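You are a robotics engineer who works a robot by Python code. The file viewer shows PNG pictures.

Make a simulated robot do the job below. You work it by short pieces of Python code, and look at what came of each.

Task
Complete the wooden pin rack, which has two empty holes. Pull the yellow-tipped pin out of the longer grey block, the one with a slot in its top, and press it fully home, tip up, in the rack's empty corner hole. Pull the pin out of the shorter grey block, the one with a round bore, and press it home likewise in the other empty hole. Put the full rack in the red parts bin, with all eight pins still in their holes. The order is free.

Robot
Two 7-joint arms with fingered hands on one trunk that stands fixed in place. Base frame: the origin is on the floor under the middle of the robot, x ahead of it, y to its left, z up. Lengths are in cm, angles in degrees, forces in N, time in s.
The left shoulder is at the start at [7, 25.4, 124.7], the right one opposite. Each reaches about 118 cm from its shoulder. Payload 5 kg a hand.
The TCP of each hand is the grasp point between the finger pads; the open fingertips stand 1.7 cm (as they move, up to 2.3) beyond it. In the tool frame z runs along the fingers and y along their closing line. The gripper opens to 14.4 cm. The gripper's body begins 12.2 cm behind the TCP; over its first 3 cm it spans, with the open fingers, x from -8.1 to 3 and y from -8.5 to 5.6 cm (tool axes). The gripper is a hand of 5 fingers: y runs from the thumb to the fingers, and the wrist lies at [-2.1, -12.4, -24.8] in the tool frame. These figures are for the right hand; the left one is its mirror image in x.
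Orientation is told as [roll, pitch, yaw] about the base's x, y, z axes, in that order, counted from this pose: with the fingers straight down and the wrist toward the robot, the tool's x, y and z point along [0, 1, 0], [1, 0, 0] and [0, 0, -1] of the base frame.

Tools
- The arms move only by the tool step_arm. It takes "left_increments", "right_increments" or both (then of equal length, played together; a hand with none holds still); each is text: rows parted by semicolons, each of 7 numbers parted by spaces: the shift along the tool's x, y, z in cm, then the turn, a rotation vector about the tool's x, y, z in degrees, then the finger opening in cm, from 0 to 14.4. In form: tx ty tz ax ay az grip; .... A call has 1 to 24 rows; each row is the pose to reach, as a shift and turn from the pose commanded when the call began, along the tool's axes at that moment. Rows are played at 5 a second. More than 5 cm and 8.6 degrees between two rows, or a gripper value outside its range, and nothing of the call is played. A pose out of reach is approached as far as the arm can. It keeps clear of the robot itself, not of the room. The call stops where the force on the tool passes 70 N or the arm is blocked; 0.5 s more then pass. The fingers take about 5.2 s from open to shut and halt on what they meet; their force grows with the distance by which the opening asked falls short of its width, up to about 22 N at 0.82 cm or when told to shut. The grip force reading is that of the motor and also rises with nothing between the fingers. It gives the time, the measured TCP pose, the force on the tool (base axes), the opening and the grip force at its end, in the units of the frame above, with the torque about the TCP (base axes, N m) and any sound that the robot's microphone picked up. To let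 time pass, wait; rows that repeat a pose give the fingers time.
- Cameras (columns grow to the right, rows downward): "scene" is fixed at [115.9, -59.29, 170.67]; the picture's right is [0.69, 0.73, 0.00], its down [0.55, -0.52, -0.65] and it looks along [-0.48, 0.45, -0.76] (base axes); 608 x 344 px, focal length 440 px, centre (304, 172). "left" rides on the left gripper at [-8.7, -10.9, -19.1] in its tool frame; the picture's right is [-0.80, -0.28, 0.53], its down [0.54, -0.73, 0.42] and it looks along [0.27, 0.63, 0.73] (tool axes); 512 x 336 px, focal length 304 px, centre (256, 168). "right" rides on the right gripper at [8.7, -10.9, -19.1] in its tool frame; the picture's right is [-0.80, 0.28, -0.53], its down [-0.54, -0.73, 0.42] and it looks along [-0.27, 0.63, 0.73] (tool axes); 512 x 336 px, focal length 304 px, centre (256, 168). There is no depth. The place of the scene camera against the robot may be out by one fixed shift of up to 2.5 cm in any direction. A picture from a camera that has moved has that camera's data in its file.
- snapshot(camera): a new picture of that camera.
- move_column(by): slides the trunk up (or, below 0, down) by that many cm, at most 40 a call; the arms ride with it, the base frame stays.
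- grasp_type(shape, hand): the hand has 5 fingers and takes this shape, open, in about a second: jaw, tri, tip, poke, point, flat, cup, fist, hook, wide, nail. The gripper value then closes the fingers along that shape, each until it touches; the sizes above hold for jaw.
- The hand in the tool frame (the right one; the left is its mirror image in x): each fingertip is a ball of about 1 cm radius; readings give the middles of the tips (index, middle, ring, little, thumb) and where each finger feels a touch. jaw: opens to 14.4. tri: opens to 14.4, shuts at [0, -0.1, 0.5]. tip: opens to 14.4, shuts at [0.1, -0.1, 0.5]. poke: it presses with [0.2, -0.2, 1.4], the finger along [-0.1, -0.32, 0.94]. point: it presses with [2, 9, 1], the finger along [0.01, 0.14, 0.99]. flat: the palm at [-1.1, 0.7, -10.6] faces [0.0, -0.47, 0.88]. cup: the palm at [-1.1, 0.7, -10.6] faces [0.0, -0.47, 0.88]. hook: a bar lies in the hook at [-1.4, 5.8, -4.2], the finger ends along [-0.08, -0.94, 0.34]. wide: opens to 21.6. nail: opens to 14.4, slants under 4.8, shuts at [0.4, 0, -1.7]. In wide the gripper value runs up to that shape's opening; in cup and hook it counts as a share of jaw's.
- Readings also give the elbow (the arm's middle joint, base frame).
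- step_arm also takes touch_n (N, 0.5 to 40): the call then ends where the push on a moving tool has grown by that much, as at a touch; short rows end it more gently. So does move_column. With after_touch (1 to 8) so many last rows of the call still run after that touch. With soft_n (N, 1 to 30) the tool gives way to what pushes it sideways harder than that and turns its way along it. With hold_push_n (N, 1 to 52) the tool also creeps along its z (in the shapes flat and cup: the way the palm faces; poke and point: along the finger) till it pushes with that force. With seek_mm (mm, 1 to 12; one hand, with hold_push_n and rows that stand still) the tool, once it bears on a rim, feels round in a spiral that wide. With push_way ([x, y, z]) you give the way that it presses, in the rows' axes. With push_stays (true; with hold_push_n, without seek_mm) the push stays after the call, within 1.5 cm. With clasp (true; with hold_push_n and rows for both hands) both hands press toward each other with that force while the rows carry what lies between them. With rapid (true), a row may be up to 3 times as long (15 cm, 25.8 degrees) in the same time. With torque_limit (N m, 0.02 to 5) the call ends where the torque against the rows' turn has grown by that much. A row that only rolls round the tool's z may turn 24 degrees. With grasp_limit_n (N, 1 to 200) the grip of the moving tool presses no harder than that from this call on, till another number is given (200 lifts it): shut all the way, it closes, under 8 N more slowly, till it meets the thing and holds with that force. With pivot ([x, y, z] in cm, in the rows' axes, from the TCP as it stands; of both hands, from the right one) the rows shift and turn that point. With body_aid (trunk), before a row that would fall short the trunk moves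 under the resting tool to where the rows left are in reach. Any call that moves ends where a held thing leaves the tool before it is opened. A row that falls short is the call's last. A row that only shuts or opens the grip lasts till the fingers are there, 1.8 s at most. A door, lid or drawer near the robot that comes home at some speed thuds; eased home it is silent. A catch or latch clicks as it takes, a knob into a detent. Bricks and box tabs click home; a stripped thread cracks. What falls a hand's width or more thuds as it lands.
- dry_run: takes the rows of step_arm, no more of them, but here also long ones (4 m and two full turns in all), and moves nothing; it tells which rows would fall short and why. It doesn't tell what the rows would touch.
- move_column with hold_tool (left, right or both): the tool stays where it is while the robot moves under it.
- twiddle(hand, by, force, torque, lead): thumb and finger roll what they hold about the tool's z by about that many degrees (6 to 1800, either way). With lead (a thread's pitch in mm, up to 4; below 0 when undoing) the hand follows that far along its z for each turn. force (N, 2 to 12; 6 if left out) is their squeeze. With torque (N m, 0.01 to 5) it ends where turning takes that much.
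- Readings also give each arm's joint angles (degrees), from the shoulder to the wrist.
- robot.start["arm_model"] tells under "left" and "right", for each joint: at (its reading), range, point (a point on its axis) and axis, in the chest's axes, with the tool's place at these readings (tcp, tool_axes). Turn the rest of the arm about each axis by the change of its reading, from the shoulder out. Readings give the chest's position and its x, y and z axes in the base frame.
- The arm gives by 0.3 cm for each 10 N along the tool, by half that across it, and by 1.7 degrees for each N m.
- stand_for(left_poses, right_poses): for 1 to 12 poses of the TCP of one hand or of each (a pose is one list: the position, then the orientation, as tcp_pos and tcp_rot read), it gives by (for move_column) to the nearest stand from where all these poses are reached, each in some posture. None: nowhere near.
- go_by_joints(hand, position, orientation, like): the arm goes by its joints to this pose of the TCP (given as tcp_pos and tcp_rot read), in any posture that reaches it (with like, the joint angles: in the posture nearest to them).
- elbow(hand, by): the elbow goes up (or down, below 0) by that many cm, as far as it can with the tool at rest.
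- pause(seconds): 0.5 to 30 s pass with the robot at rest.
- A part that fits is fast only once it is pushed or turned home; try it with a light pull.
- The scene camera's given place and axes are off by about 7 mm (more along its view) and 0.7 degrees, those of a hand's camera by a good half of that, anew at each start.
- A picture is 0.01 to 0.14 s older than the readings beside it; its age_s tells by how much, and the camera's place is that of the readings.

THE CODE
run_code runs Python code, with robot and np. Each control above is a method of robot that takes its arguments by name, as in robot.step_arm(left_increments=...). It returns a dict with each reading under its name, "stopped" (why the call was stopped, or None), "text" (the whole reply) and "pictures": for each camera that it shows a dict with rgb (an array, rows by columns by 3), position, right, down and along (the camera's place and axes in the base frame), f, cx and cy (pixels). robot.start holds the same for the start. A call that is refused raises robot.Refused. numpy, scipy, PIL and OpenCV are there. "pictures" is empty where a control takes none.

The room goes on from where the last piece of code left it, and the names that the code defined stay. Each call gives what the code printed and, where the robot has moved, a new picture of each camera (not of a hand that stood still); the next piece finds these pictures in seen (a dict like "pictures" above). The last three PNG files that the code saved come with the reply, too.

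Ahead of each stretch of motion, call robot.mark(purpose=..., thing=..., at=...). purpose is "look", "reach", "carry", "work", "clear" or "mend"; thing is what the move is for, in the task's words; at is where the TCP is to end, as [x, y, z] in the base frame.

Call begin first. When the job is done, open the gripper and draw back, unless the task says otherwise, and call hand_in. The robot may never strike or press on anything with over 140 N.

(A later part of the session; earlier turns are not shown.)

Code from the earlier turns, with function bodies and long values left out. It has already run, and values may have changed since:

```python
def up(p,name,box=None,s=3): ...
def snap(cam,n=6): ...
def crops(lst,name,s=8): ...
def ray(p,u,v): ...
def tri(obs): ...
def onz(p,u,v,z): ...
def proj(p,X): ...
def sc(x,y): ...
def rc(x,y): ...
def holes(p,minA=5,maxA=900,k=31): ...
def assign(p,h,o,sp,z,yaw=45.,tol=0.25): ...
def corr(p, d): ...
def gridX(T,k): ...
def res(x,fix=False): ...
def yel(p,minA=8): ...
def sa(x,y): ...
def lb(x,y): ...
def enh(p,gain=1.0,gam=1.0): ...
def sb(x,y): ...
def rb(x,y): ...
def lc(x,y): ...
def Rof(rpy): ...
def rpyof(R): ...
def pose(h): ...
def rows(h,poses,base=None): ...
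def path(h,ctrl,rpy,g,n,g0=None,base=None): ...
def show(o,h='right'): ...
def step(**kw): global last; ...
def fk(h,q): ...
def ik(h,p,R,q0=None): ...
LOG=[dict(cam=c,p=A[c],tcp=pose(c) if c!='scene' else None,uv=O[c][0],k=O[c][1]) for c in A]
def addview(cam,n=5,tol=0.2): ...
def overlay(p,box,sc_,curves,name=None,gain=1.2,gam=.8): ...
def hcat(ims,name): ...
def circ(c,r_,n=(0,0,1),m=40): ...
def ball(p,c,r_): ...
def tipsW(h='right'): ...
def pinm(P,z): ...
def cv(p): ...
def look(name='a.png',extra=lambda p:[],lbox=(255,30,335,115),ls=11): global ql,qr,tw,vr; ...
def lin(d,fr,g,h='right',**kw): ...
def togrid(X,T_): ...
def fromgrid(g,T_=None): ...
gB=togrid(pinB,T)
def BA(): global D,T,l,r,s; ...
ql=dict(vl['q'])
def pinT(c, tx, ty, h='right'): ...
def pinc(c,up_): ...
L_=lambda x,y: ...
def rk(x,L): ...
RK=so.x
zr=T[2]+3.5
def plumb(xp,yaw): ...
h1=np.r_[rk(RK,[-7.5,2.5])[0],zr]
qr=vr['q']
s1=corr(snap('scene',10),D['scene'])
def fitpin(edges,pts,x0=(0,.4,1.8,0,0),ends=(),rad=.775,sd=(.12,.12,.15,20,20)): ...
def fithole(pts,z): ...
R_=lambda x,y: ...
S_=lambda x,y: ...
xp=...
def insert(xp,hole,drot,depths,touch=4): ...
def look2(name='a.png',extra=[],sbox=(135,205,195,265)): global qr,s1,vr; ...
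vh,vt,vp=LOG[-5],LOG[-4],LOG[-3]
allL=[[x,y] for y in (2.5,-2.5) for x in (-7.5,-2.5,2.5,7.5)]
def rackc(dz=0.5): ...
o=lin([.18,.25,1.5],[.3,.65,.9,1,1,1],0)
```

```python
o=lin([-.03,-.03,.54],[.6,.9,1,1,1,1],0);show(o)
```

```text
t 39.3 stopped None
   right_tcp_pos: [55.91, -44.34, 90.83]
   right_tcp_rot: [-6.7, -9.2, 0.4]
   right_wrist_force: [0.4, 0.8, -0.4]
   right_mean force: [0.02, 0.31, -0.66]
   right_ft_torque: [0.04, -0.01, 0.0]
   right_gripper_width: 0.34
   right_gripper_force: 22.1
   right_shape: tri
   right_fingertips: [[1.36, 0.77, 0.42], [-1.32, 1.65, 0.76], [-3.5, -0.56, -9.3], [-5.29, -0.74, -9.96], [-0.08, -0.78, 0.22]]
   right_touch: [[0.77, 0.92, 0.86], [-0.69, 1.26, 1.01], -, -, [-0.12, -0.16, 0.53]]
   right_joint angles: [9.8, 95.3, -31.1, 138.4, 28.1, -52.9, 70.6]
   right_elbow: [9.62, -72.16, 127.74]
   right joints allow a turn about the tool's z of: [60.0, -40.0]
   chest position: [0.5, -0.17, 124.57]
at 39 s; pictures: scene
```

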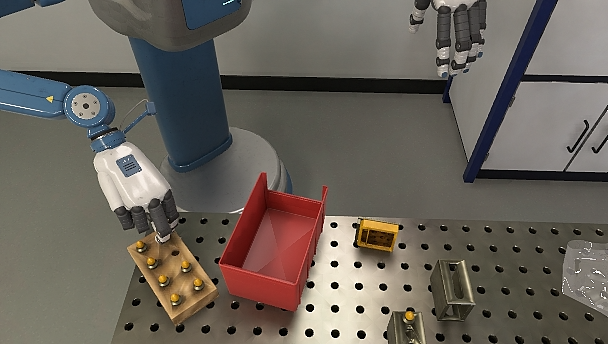

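```python
robot.mark(purpose='work',thing='seat the pin in the corner hole',at=[56.0,-44.5,90.5])
o=lin([-.05,-.15,-.85],[.35,.75,1],0);print(o['right_tcp_pos'],o['right_wrist_force'])
robot.mark(purpose='clear',thing='pin in the corner hole',at=[56.0,-44.5,94.5])
p0,Rb=pose('right')
o=step(right_increments=rows('right',[(p0+[0,.05,.55],Rb,0),(p0+[0,.05,.55],Rb,2.8)]));print(o['right_tcp_pos'],o['right_wrist_force'],o['right_gripper_width'],o['stopped'])
o=lin([0,0,4],[.12,.4,.75,1],2.8);show(o)
look2(extra=[],sbox=(130,215,210,290))
hcat([overlay(qr,(190,205,265,285),12,rackc()),overlay(s1,(130,215,195,280),14,rackc())],'b.png')
```

```text
[55.87, -44.67, 90.57] [-3.2, 0.0, 13.6]
[55.92, -44.62, 90.4] [-0.4, 0.8, -0.2] 2.91 None
t 43.4 stopped None
   right_tcp_pos: [55.96, -44.67, 94.55]
   right_tcp_rot: [-6.8, -9.4, 0.4]
   right_wrist_force: [-0.3, -0.1, -0.3]
   right_ft_torque: [0.0, 0.01, 0.04]
   right_gripper_width: 2.73
   right_gripper_force: 0.0
   right_shape: tri
   right_fingertips: [[1.23, 2.39, 0.63], [-1.15, 2.37, 0.62], [-3.46, -1.09, -7.86], [-5.06, -1.16, -8.8], [-0.04, -2.5, 0.44]]
   right_joint angles: [12.2, 98.9, -29.1, 139.8, 33.9, -52.6, 69.5]
   right_elbow: [8.69, -71.84, 130.68]
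   right joints allow a turn about the tool's z of: [60.0, -340.0]
   chest position: [0.45, -0.15, 124.64]
right holes 10 / 10 rms 0.23 dev [ 0.1   0.01  0.12 -0.02 -0.28  0.14]
at 43 s; pictures: scene, right, b.png
```

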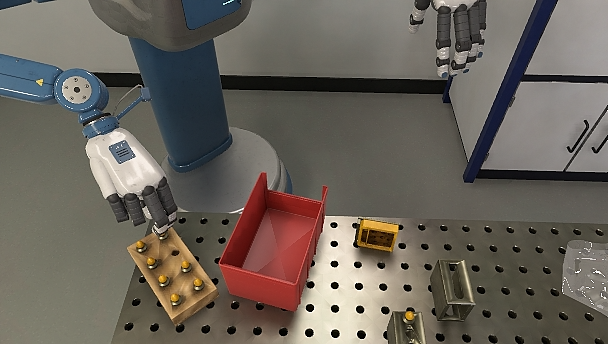

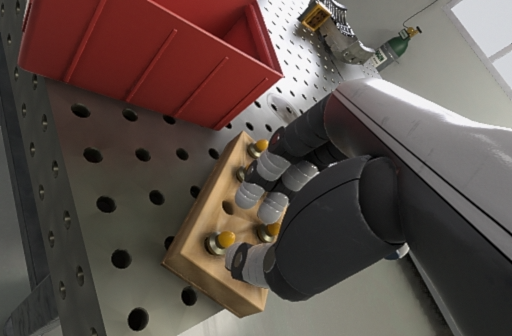

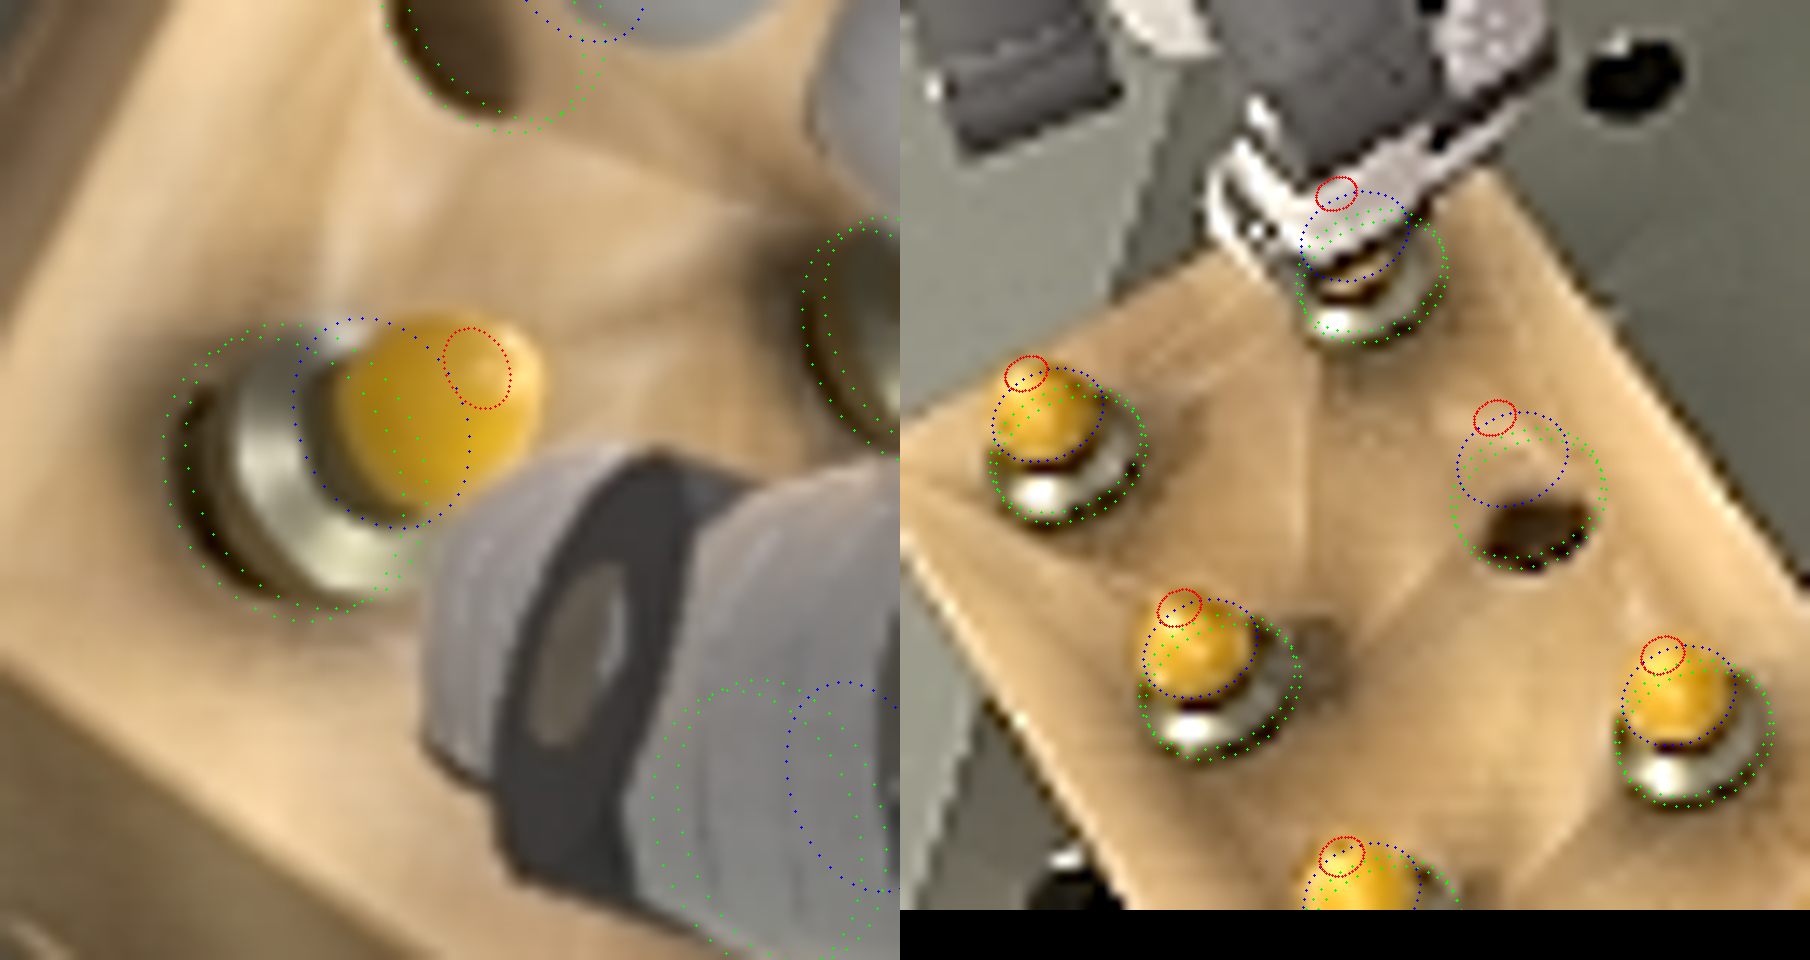

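```python
pinB=fromgrid(gB);zb=93.05
rpyB=[-5,-8,0];tB=np.r_[pinB[:2],zb]-Rof(rpyB)@np.array([.05,.43,1.8]);print(pinB,tB)
robot.mark(purpose='reach',thing='pin in the shorter grey block',at=[float(x) for x in tB])
pr=path('right',[[58,-44,110],[101,-24,111],tB+[0,0,3.6]],rpyB,2.8,20)
print(np.array([p for p,_,_ in pr])[4:14]);print(robot.dry_run(right_increments=rows('right',pr))['text'])
o=step(right_increments=rows('right',pr));show(o)
look(extra=lambda p:pinc(np.r_[pinB[:2],zb],np.array([0,0,1.]))+[(ball(p,x,1.1),(255,0,0)) for x in tipsW()[[0,1,4]]],lbox=(300,0,370,60),ls=12)
```

```text
[104.42 -22.97  94.54] [103.74 -22.86  94.77]
[[ 62.46 -41.8  102.7 ]
 [ 65.62 -40.36 104.18]
 [ 68.9  -38.85 105.29]
 [ 72.25 -37.32 106.09]
 [ 75.65 -35.75 106.64]
 [ 79.07 -34.18 106.96]
 [ 82.5  -32.6  107.07]
 [ 85.92 -31.02 106.96]
 [ 89.34 -29.45 106.62]
 [ 92.72 -27.89 106.01]]
every row is in reach
right fingertips at the last pose, as now bent (base frame): [[106.1, -21.5, 98.0], [106.1, -23.9, 98.2], [101.5, -25.5, 106.3], [101.1, -27.0, 107.3], [101.2, -22.7, 97.6]]
t 48.6 stopped None
   right_tcp_pos: [103.58, -22.75, 98.22]
   right_tcp_rot: [-4.9, -8.0, 0.2]
   right_wrist_force: [-0.4, -0.3, 0.2]
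   right_ft_torque: [0.01, 0.0, 0.0]
   right_gripper_width: 2.77
   right_gripper_force: 0.0
   right_shape: tri
   right_fingertips: [[1.23, 2.39, 0.63], [-1.15, 2.37, 0.62], [-3.46, -1.09, -7.86], [-5.06, -1.16, -8.8], [-0.04, -2.5, 0.44]]
   right_joint angles: [66.4, 20.3, -43.7, 64.2, 27.4, -71.2, 25.6]
   right_elbow: [48.89, -39.5, 109.03]
   right joints allow a turn about the tool's z of: [70.0, -60.0]
   chest position: [0.95, 0.11, 124.66]
right holes 41 / 43 rms 0.27 dev [-0.01 -0.01 -0.14 -0.    0.12  0.01]
at 49 s; pictures: scene, right, a.png
```

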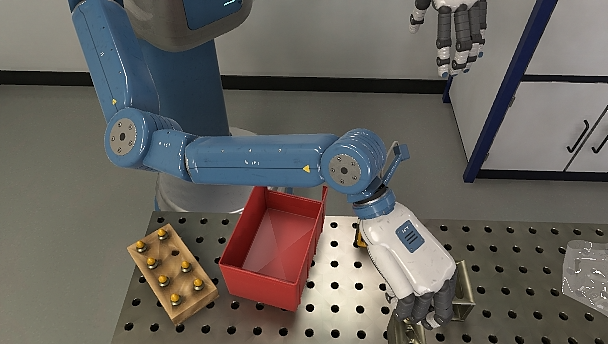

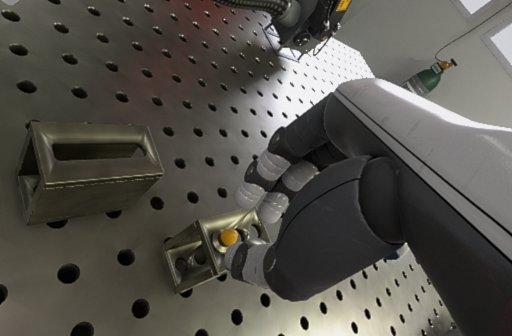

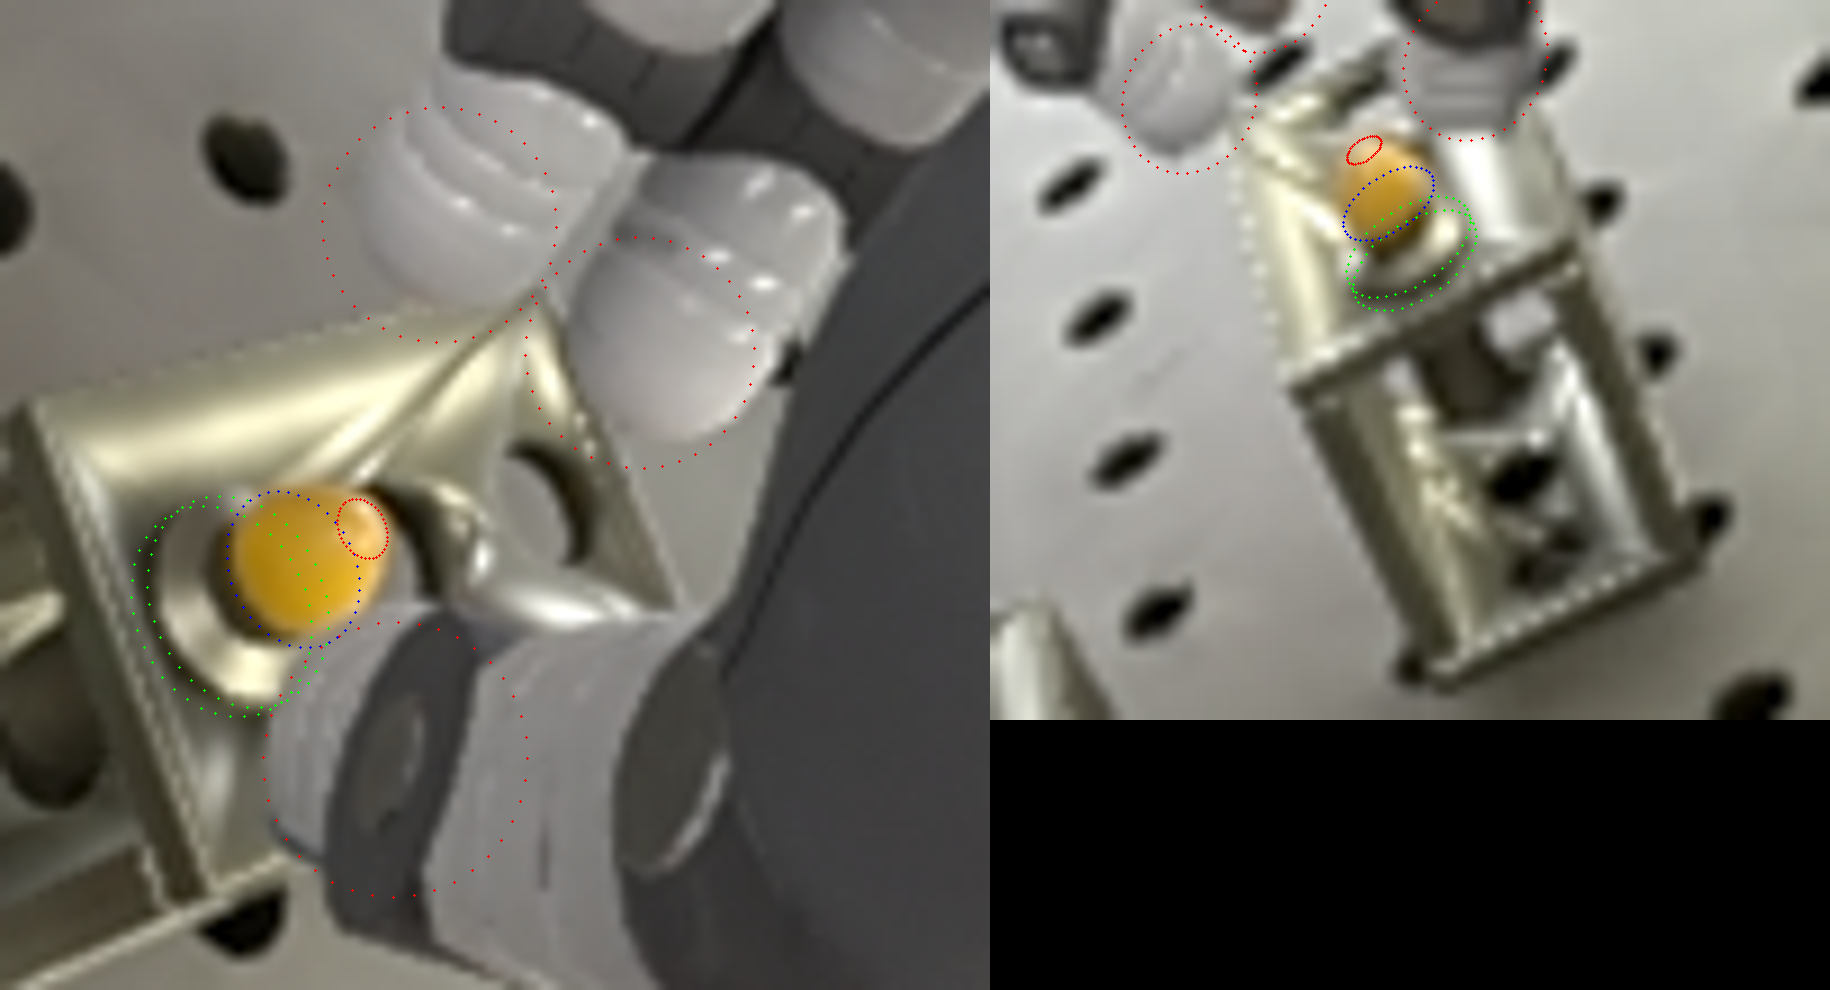

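```python
p0,Rb=pose('right')
zs=[97.85,97.4,96.9,96.4,95.95,95.6,95.3,95.1,94.95,94.8,94.68,94.58]
ps=[(np.r_[p0[:2]+(tB[:2]-p0[:2])*min(1,(i+1)/3),z],Rb,2.8) for i,z in enumerate(zs)]
o=step(right_increments=rows('right',ps),touch_n=2.5);show(o)
if o['right_tcp_pos'][2]<95.2:
    o=step(right_increments='0 0 0 0 0 0 0',grasp_limit_n=14);show(o)
look(extra=lambda p:pinc(np.r_[pinB[:2],zb],np.array([0,0,1.])),lbox=(300,0,370,60),ls=12)
```

```text
t 51.3 stopped None
   right_tcp_pos: [103.82, -22.89, 94.65]
   right_tcp_rot: [-5.0, -8.0, 0.2]
   right_wrist_force: [0.7, 0.5, -0.8]
   right_ft_torque: [-0.03, 0.02, 0.0]
   right_gripper_width: 2.77
   right_gripper_force: 0.1
   right_shape: tri
   right_fingertips: [[1.23, 2.39, 0.63], [-1.15, 2.37, 0.62], [-3.46, -1.09, -7.86], [-5.06, -1.16, -8.8], [-0.04, -2.5, 0.44]]
   right_joint angles: [64.3, 20.0, -43.9, 62.9, 26.2, -68.3, 25.9]
   right_elbow: [48.35, -39.15, 107.46]
   right joints allow a turn about the tool's z of: [70.0, -60.0]
   chest position: [0.95, 0.12, 124.66]
t 53.1 stopped stopped in row 1 (right hand): the held thing left the tool; the commanded pose is now the measured one
   right_tcp_pos: [103.62, -22.81, 94.76]
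   right_tcp_rot: [-4.9, -7.9, 0.1]
   right_wrist_force: [-1.1, 1.4, 2.4]
   right_mean force: [-0.31, 0.94, 1.23]
   right_ft_torque: [0.04, 0.03, -0.17]
   right_gripper_width: 1.09
   right_gripper_force: 14.0
   right_shape: tri
   right_fingertips: [[1.22, 0.81, 0.39], [-1.31, 1.49, 0.54], [-3.53, -0.98, -8.6], [-5.07, -1.02, -9.47], [0.45, -1.55, 0.37]]
   right_touch: [[0.48, 0.56, 0.53], [-0.82, 1.0, 1.33], -, -, [-0.37, -1.8, 1.65]]
   right_joint angles: [64.3, 20.0, -43.9, 62.9, 26.1, -68.4, 26.0]
   right_elbow: [48.35, -39.15, 107.46]
   right joints allow a turn about the tool's z of: [70.0, -60.0]
   chest position: [0.91, 0.15, 124.66]
   stopped in row 1 (right hand): the held thing left the tool; the commanded pose is now the measured one
right holes 30 / 32 rms 0.22 dev [-0.02  0.12 -0.02 -0.11 -0.   -0.04]
at 57 s; pictures: scene, right, a.png
```

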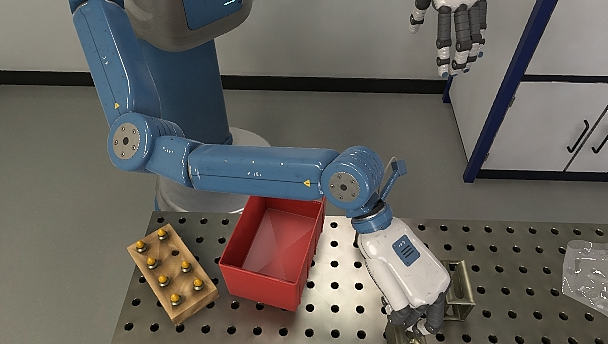

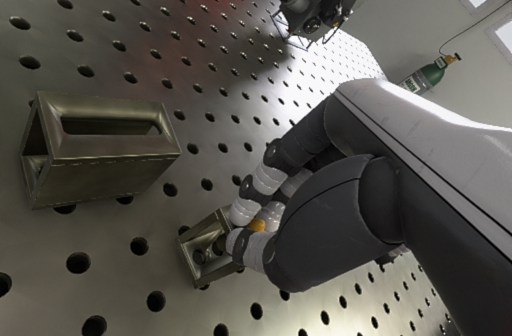

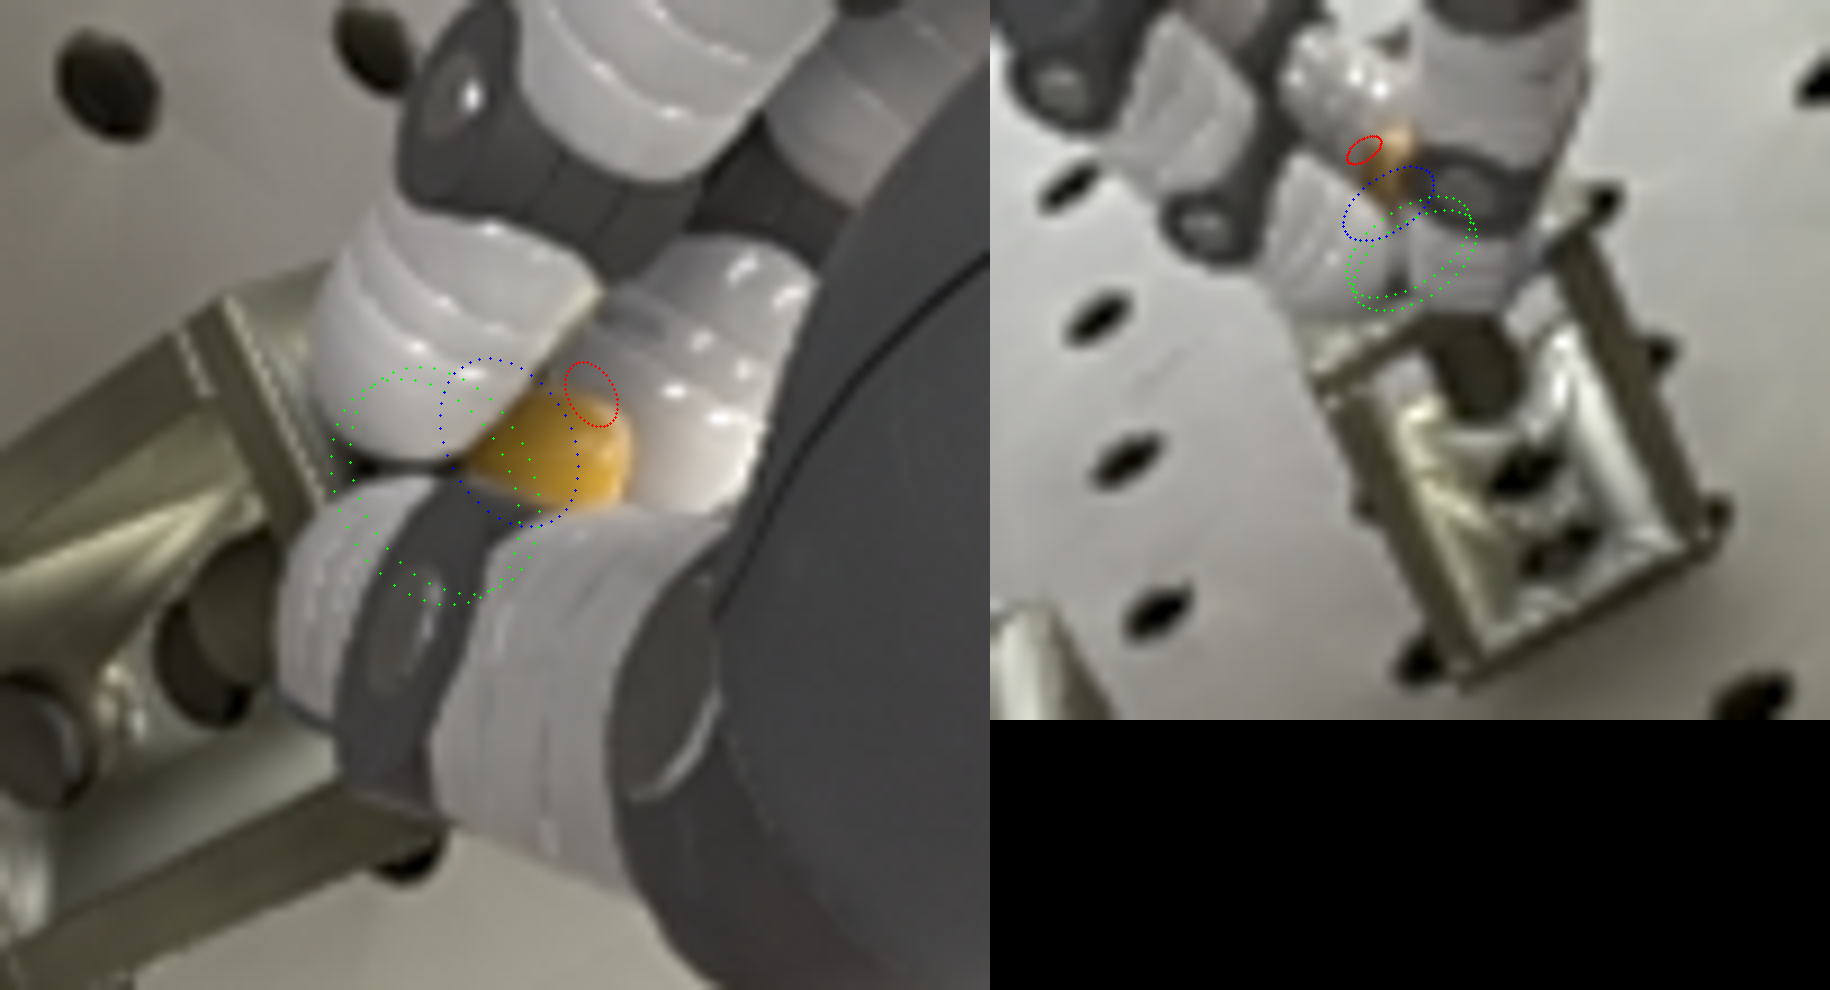

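```python
o=robot.snapshot(camera='right');print(o['text'])
if 'right_tcp_pos' in o:last=o
look(extra=lambda p:[],lbox=(300,0,370,65),ls=13)
```

```text
taken
right holes 31 / 33 rms 0.27 dev [-0.03  0.11 -0.03 -0.13  0.03 -0.03]
at 62 s; pictures: a.png
```

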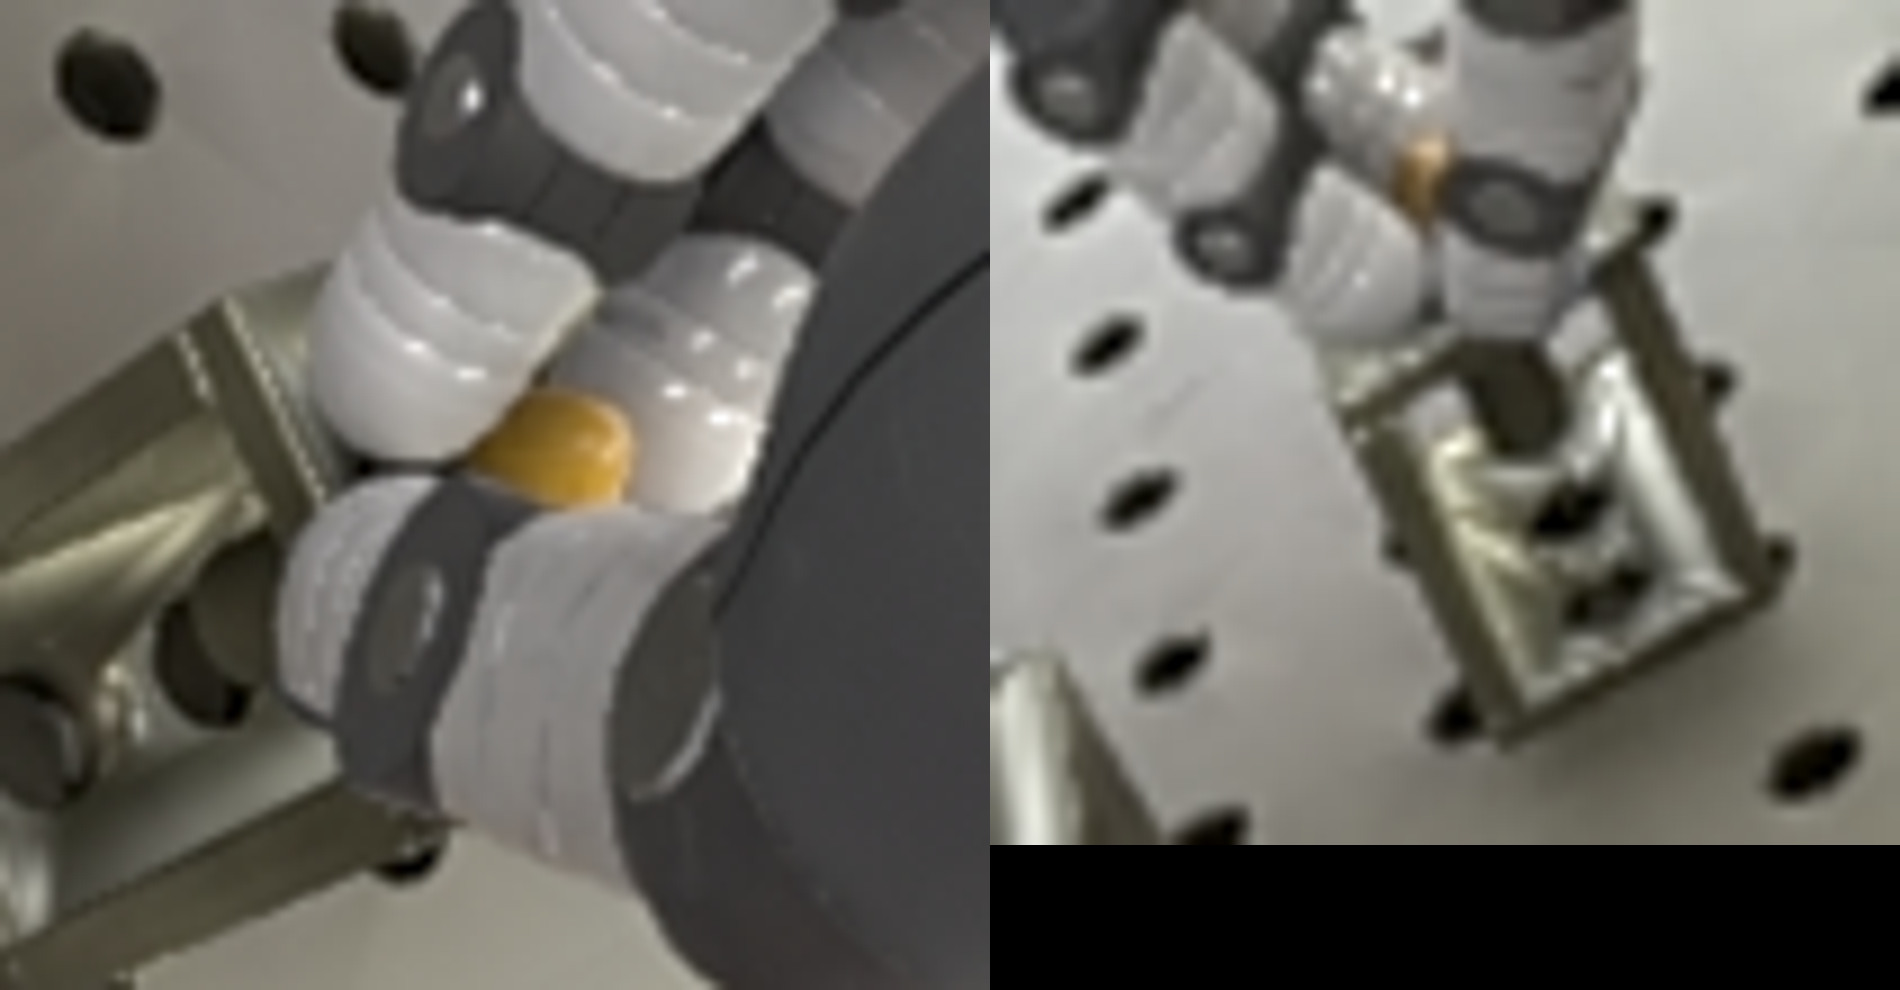

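```python
for a,b in [((1292,388),(1318,382)),((1578,248),(1590,222))]:
    print(onz(ql,300+(b[0]-990)/12,b[1]/12,zb)-onz(ql,300+(a[0]-990)/12,a[1]/12,zb))
print(onz(qr,195+600/9,175+440/9,zb+2.45))
pinB2=pinB+[-.3,-.2,0]
rpyB=[-4,-4,0];tB=np.r_[pinB2[:2],zb+.1]-Rof(rpyB)@np.array([0,.45,1.8]);print(tB)
robot.mark(purpose='mend',thing='grip on the pin in the shorter grey block',at=[float(x) for x in tB])
p0,Rb=pose('right');R1=Rof(rpyB);Rm=Rof([-4.5,-6,0])
o=step(right_increments=rows('right',[(p0,Rb,2.3),((p0+tB)/2+[0,0,.05],Rm,2.3),(tB,R1,2.3)]));show(o)
look(extra=lambda p:pinc(np.r_[pinB2[:2],zb],np.array([0,0,1.])),lbox=(300,0,370,60),ls=12)
```

```text
[-0.46 -0.17  0.  ]
[ 0.12 -0.55  0.  ]
[103.98 -23.12  95.5 ]
[103.54 -23.04  94.91]
t 64.2 stopped None
   right_tcp_pos: [103.63, -23.06, 94.77]
   right_tcp_rot: [-4.1, -4.1, -0.1]
   right_wrist_force: [0.2, -0.7, -0.3]
   right_ft_torque: [-0.04, -0.01, -0.01]
   right_gripper_width: 2.5
   right_gripper_force: 0.0
   right_shape: tri
   right_fingertips: [[1.2, 2.09, 0.47], [-1.31, 2.29, 0.57], [-3.51, -1.01, -7.87], [-5.09, -1.19, -8.77], [0.0, -2.33, 0.36]]
   right_joint angles: [66.2, 18.8, -43.3, 59.2, 29.0, -70.7, 23.5]
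   right_elbow: [49.42, -38.16, 108.75]
   right joints allow a turn about the tool's z of: [70.0, -50.0]
   chest position: [0.96, 0.13, 124.66]
right holes 34 / 36 rms 0.23 dev [ 0.02  0.04 -0.02  0.    0.07  0.03]
at 64 s; pictures: scene, right, a.png
```

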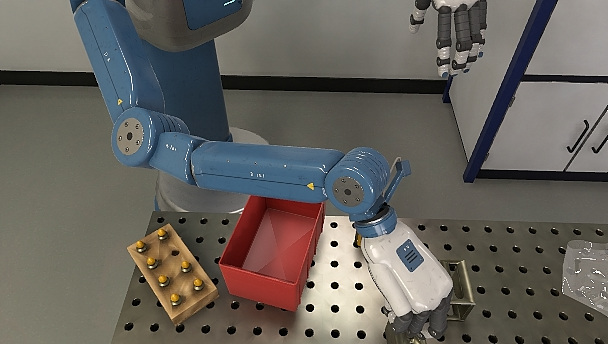

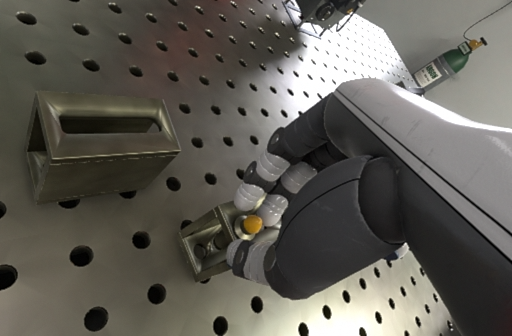

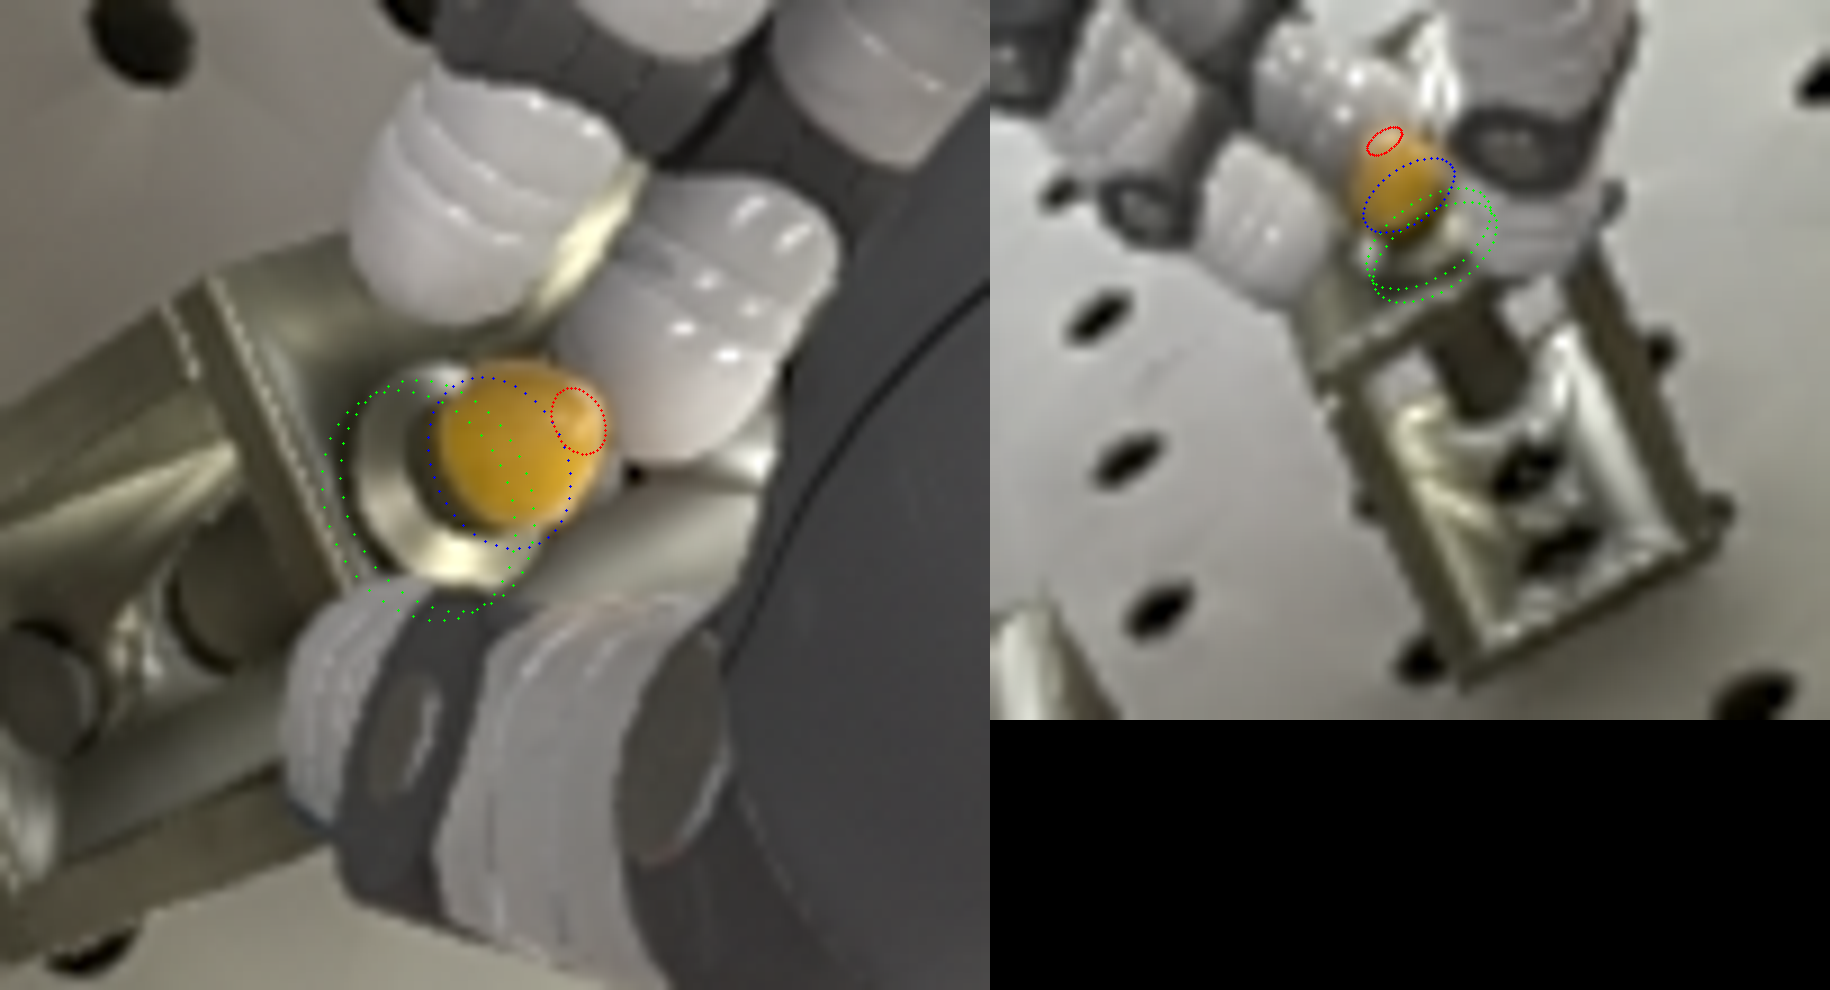

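```python
p0,Rb=pose('right');R1=Rof([-4,-1.5,0]);t1=np.array([103.74,-23.1,94.92])
o=step(right_increments=rows('right',[((p0+t1)/2,Rof([-4,-2.8,0]),2.3),(t1,R1,2.3),(t1,R1,0)]));show(o)
look(extra=lambda p:pinc(np.r_[pinB2[:2]+[.12,-.05],zb],np.array([0,0,1.])),lbox=(300,0,370,60),ls=12)
```

```text
t 66.7 stopped None
   right_tcp_pos: [103.67, -23.06, 94.96]
   right_tcp_rot: [-3.8, -1.5, -0.1]
   right_wrist_force: [0.2, -1.5, -0.1]
   right_ft_torque: [-0.02, -0.08, 0.0]
   right_gripper_width: 0.72
   right_gripper_force: 10.1
   right_shape: tri
   right_fingertips: [[1.31, 1.16, 0.45], [-1.22, 1.57, 0.55], [-3.49, -0.96, -8.51], [-5.12, -0.91, -9.38], [0.15, -1.23, 0.21]]
   right_touch: [[0.54, 0.75, 0.45], [-0.77, 1.01, 1.44], -, -, [0.02, -0.27, 0.41]]
   right_joint angles: [67.9, 17.6, -43.0, 55.5, 30.6, -71.9, 21.4]
   right_elbow: [49.76, -37.16, 109.88]
   right joints allow a turn about the tool's z of: [60.0, -50.0]
   chest position: [0.97, 0.12, 124.66]
right holes 39 / 41 rms 0.26 dev [-0.01 -0.01 -0.11  0.01  0.13  0.01]
at 67 s; pictures: scene, right, a.png
```

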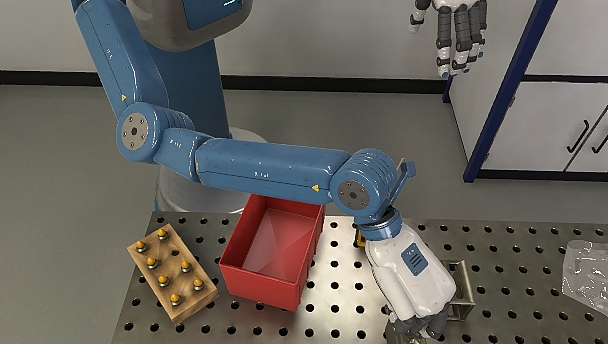

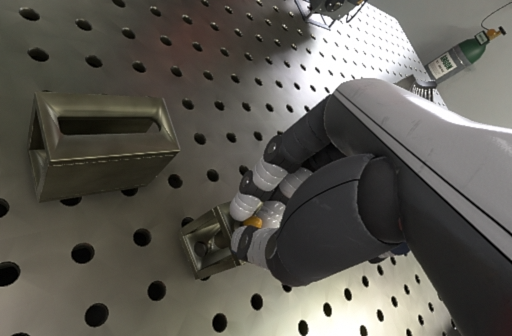

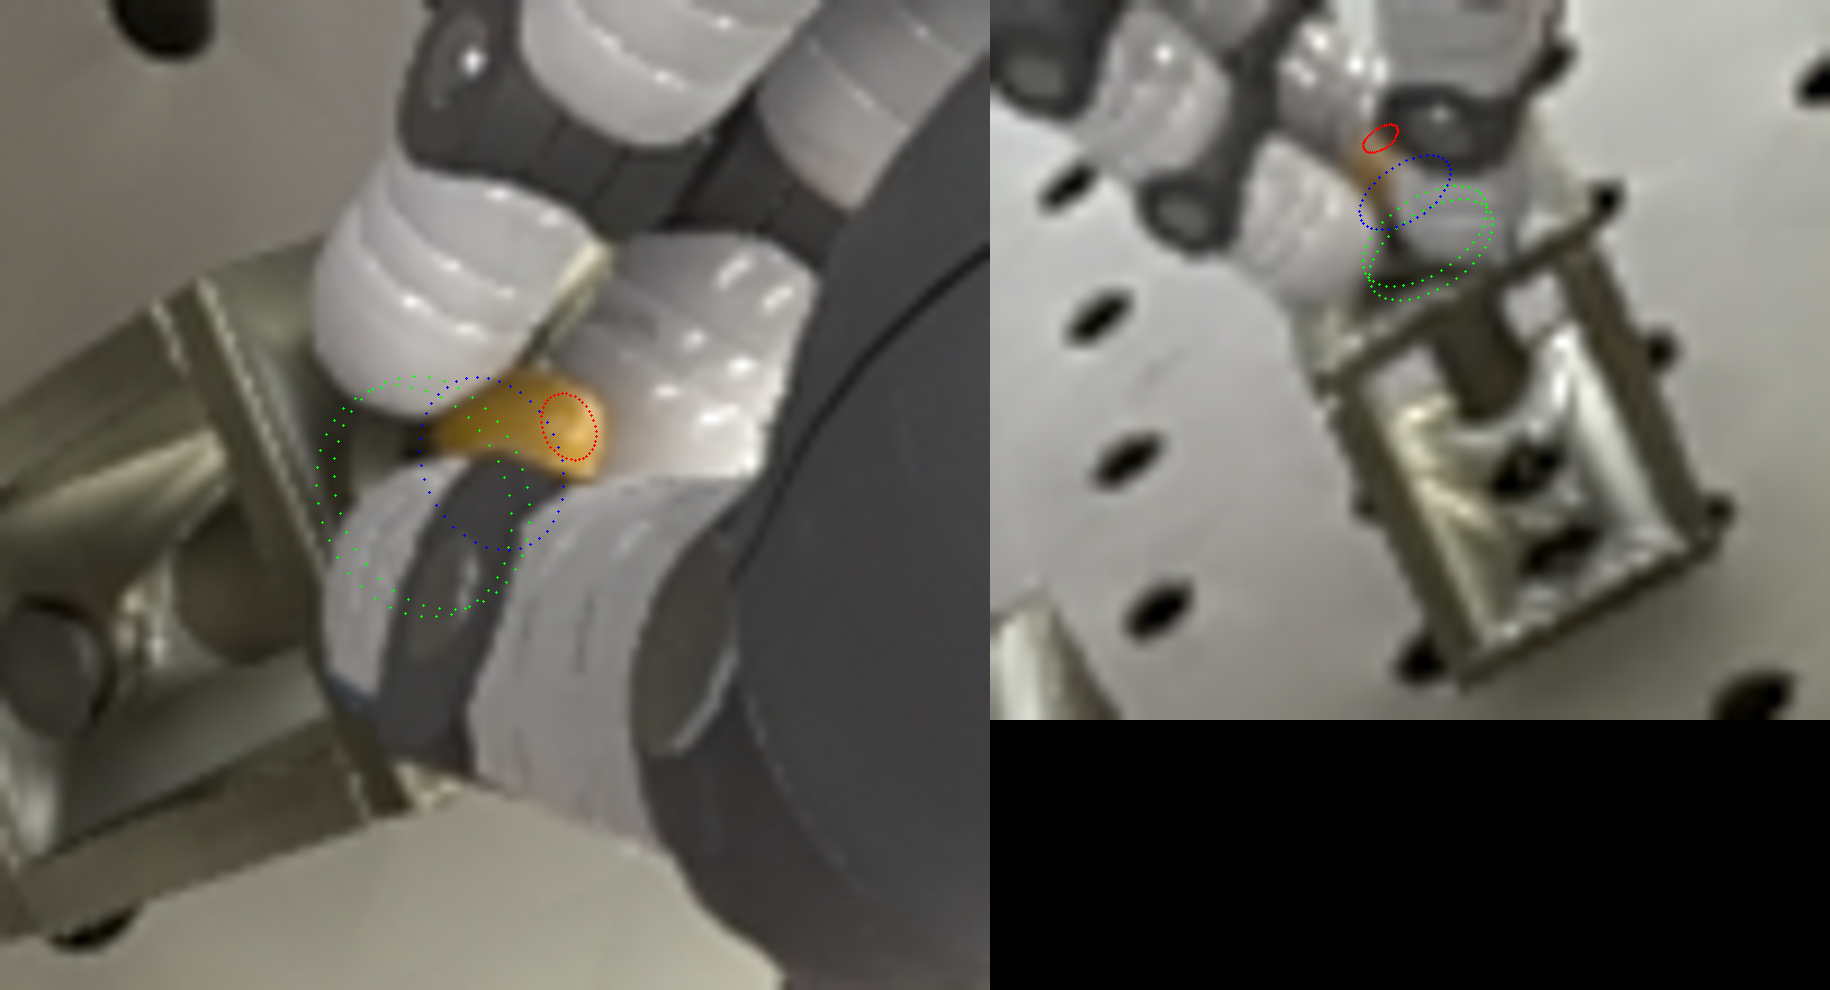

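```python
robot.mark(purpose='work',thing='pull the pin out of the shorter grey block',at=[103.8,-23.2,99.2])
o=lin([0.12,-0.12,4.2],[.03,.1,.2,.31,.42,.53,.64,.76,.88,1],0,touch_n=5);show(o)
look(extra=lambda p:[],lbox=(300,0,370,60),ls=13)
```

```text
t 69.9 stopped None
   right_tcp_pos: [103.88, -23.23, 99.2]
   right_tcp_rot: [-3.8, -1.4, 0.0]
   right_wrist_force: [-0.8, -1.4, -0.7]
   right_ft_torque: [-0.06, 0.03, -0.02]
   right_gripper_width: 0.61
   right_gripper_force: 14.0
   right_shape: tri
   right_fingertips: [[1.12, 1.04, 0.47], [-1.15, 1.38, 0.55], [-3.51, -0.65, -9.36], [-5.26, -0.77, -10.01], [0.05, -1.1, 0.33]]
   right_touch: [[0.58, 0.77, 0.53], [-0.69, 0.93, 0.78], -, -, [-0.04, -0.29, 0.37]]
   right_joint angles: [70.6, 17.3, -42.2, 55.3, 31.3, -74.7, 20.4]
   right_elbow: [50.47, -36.92, 111.92]
   right joints allow a turn about the tool's z of: [60.0, -50.0]
   chest position: [0.97, 0.12, 124.66]
right holes 54 / 59 rms 0.24 dev [-0.02 -0.02 -0.04  0.03  0.08  0.08]
at 70 s; pictures: scene, right, a.png
```

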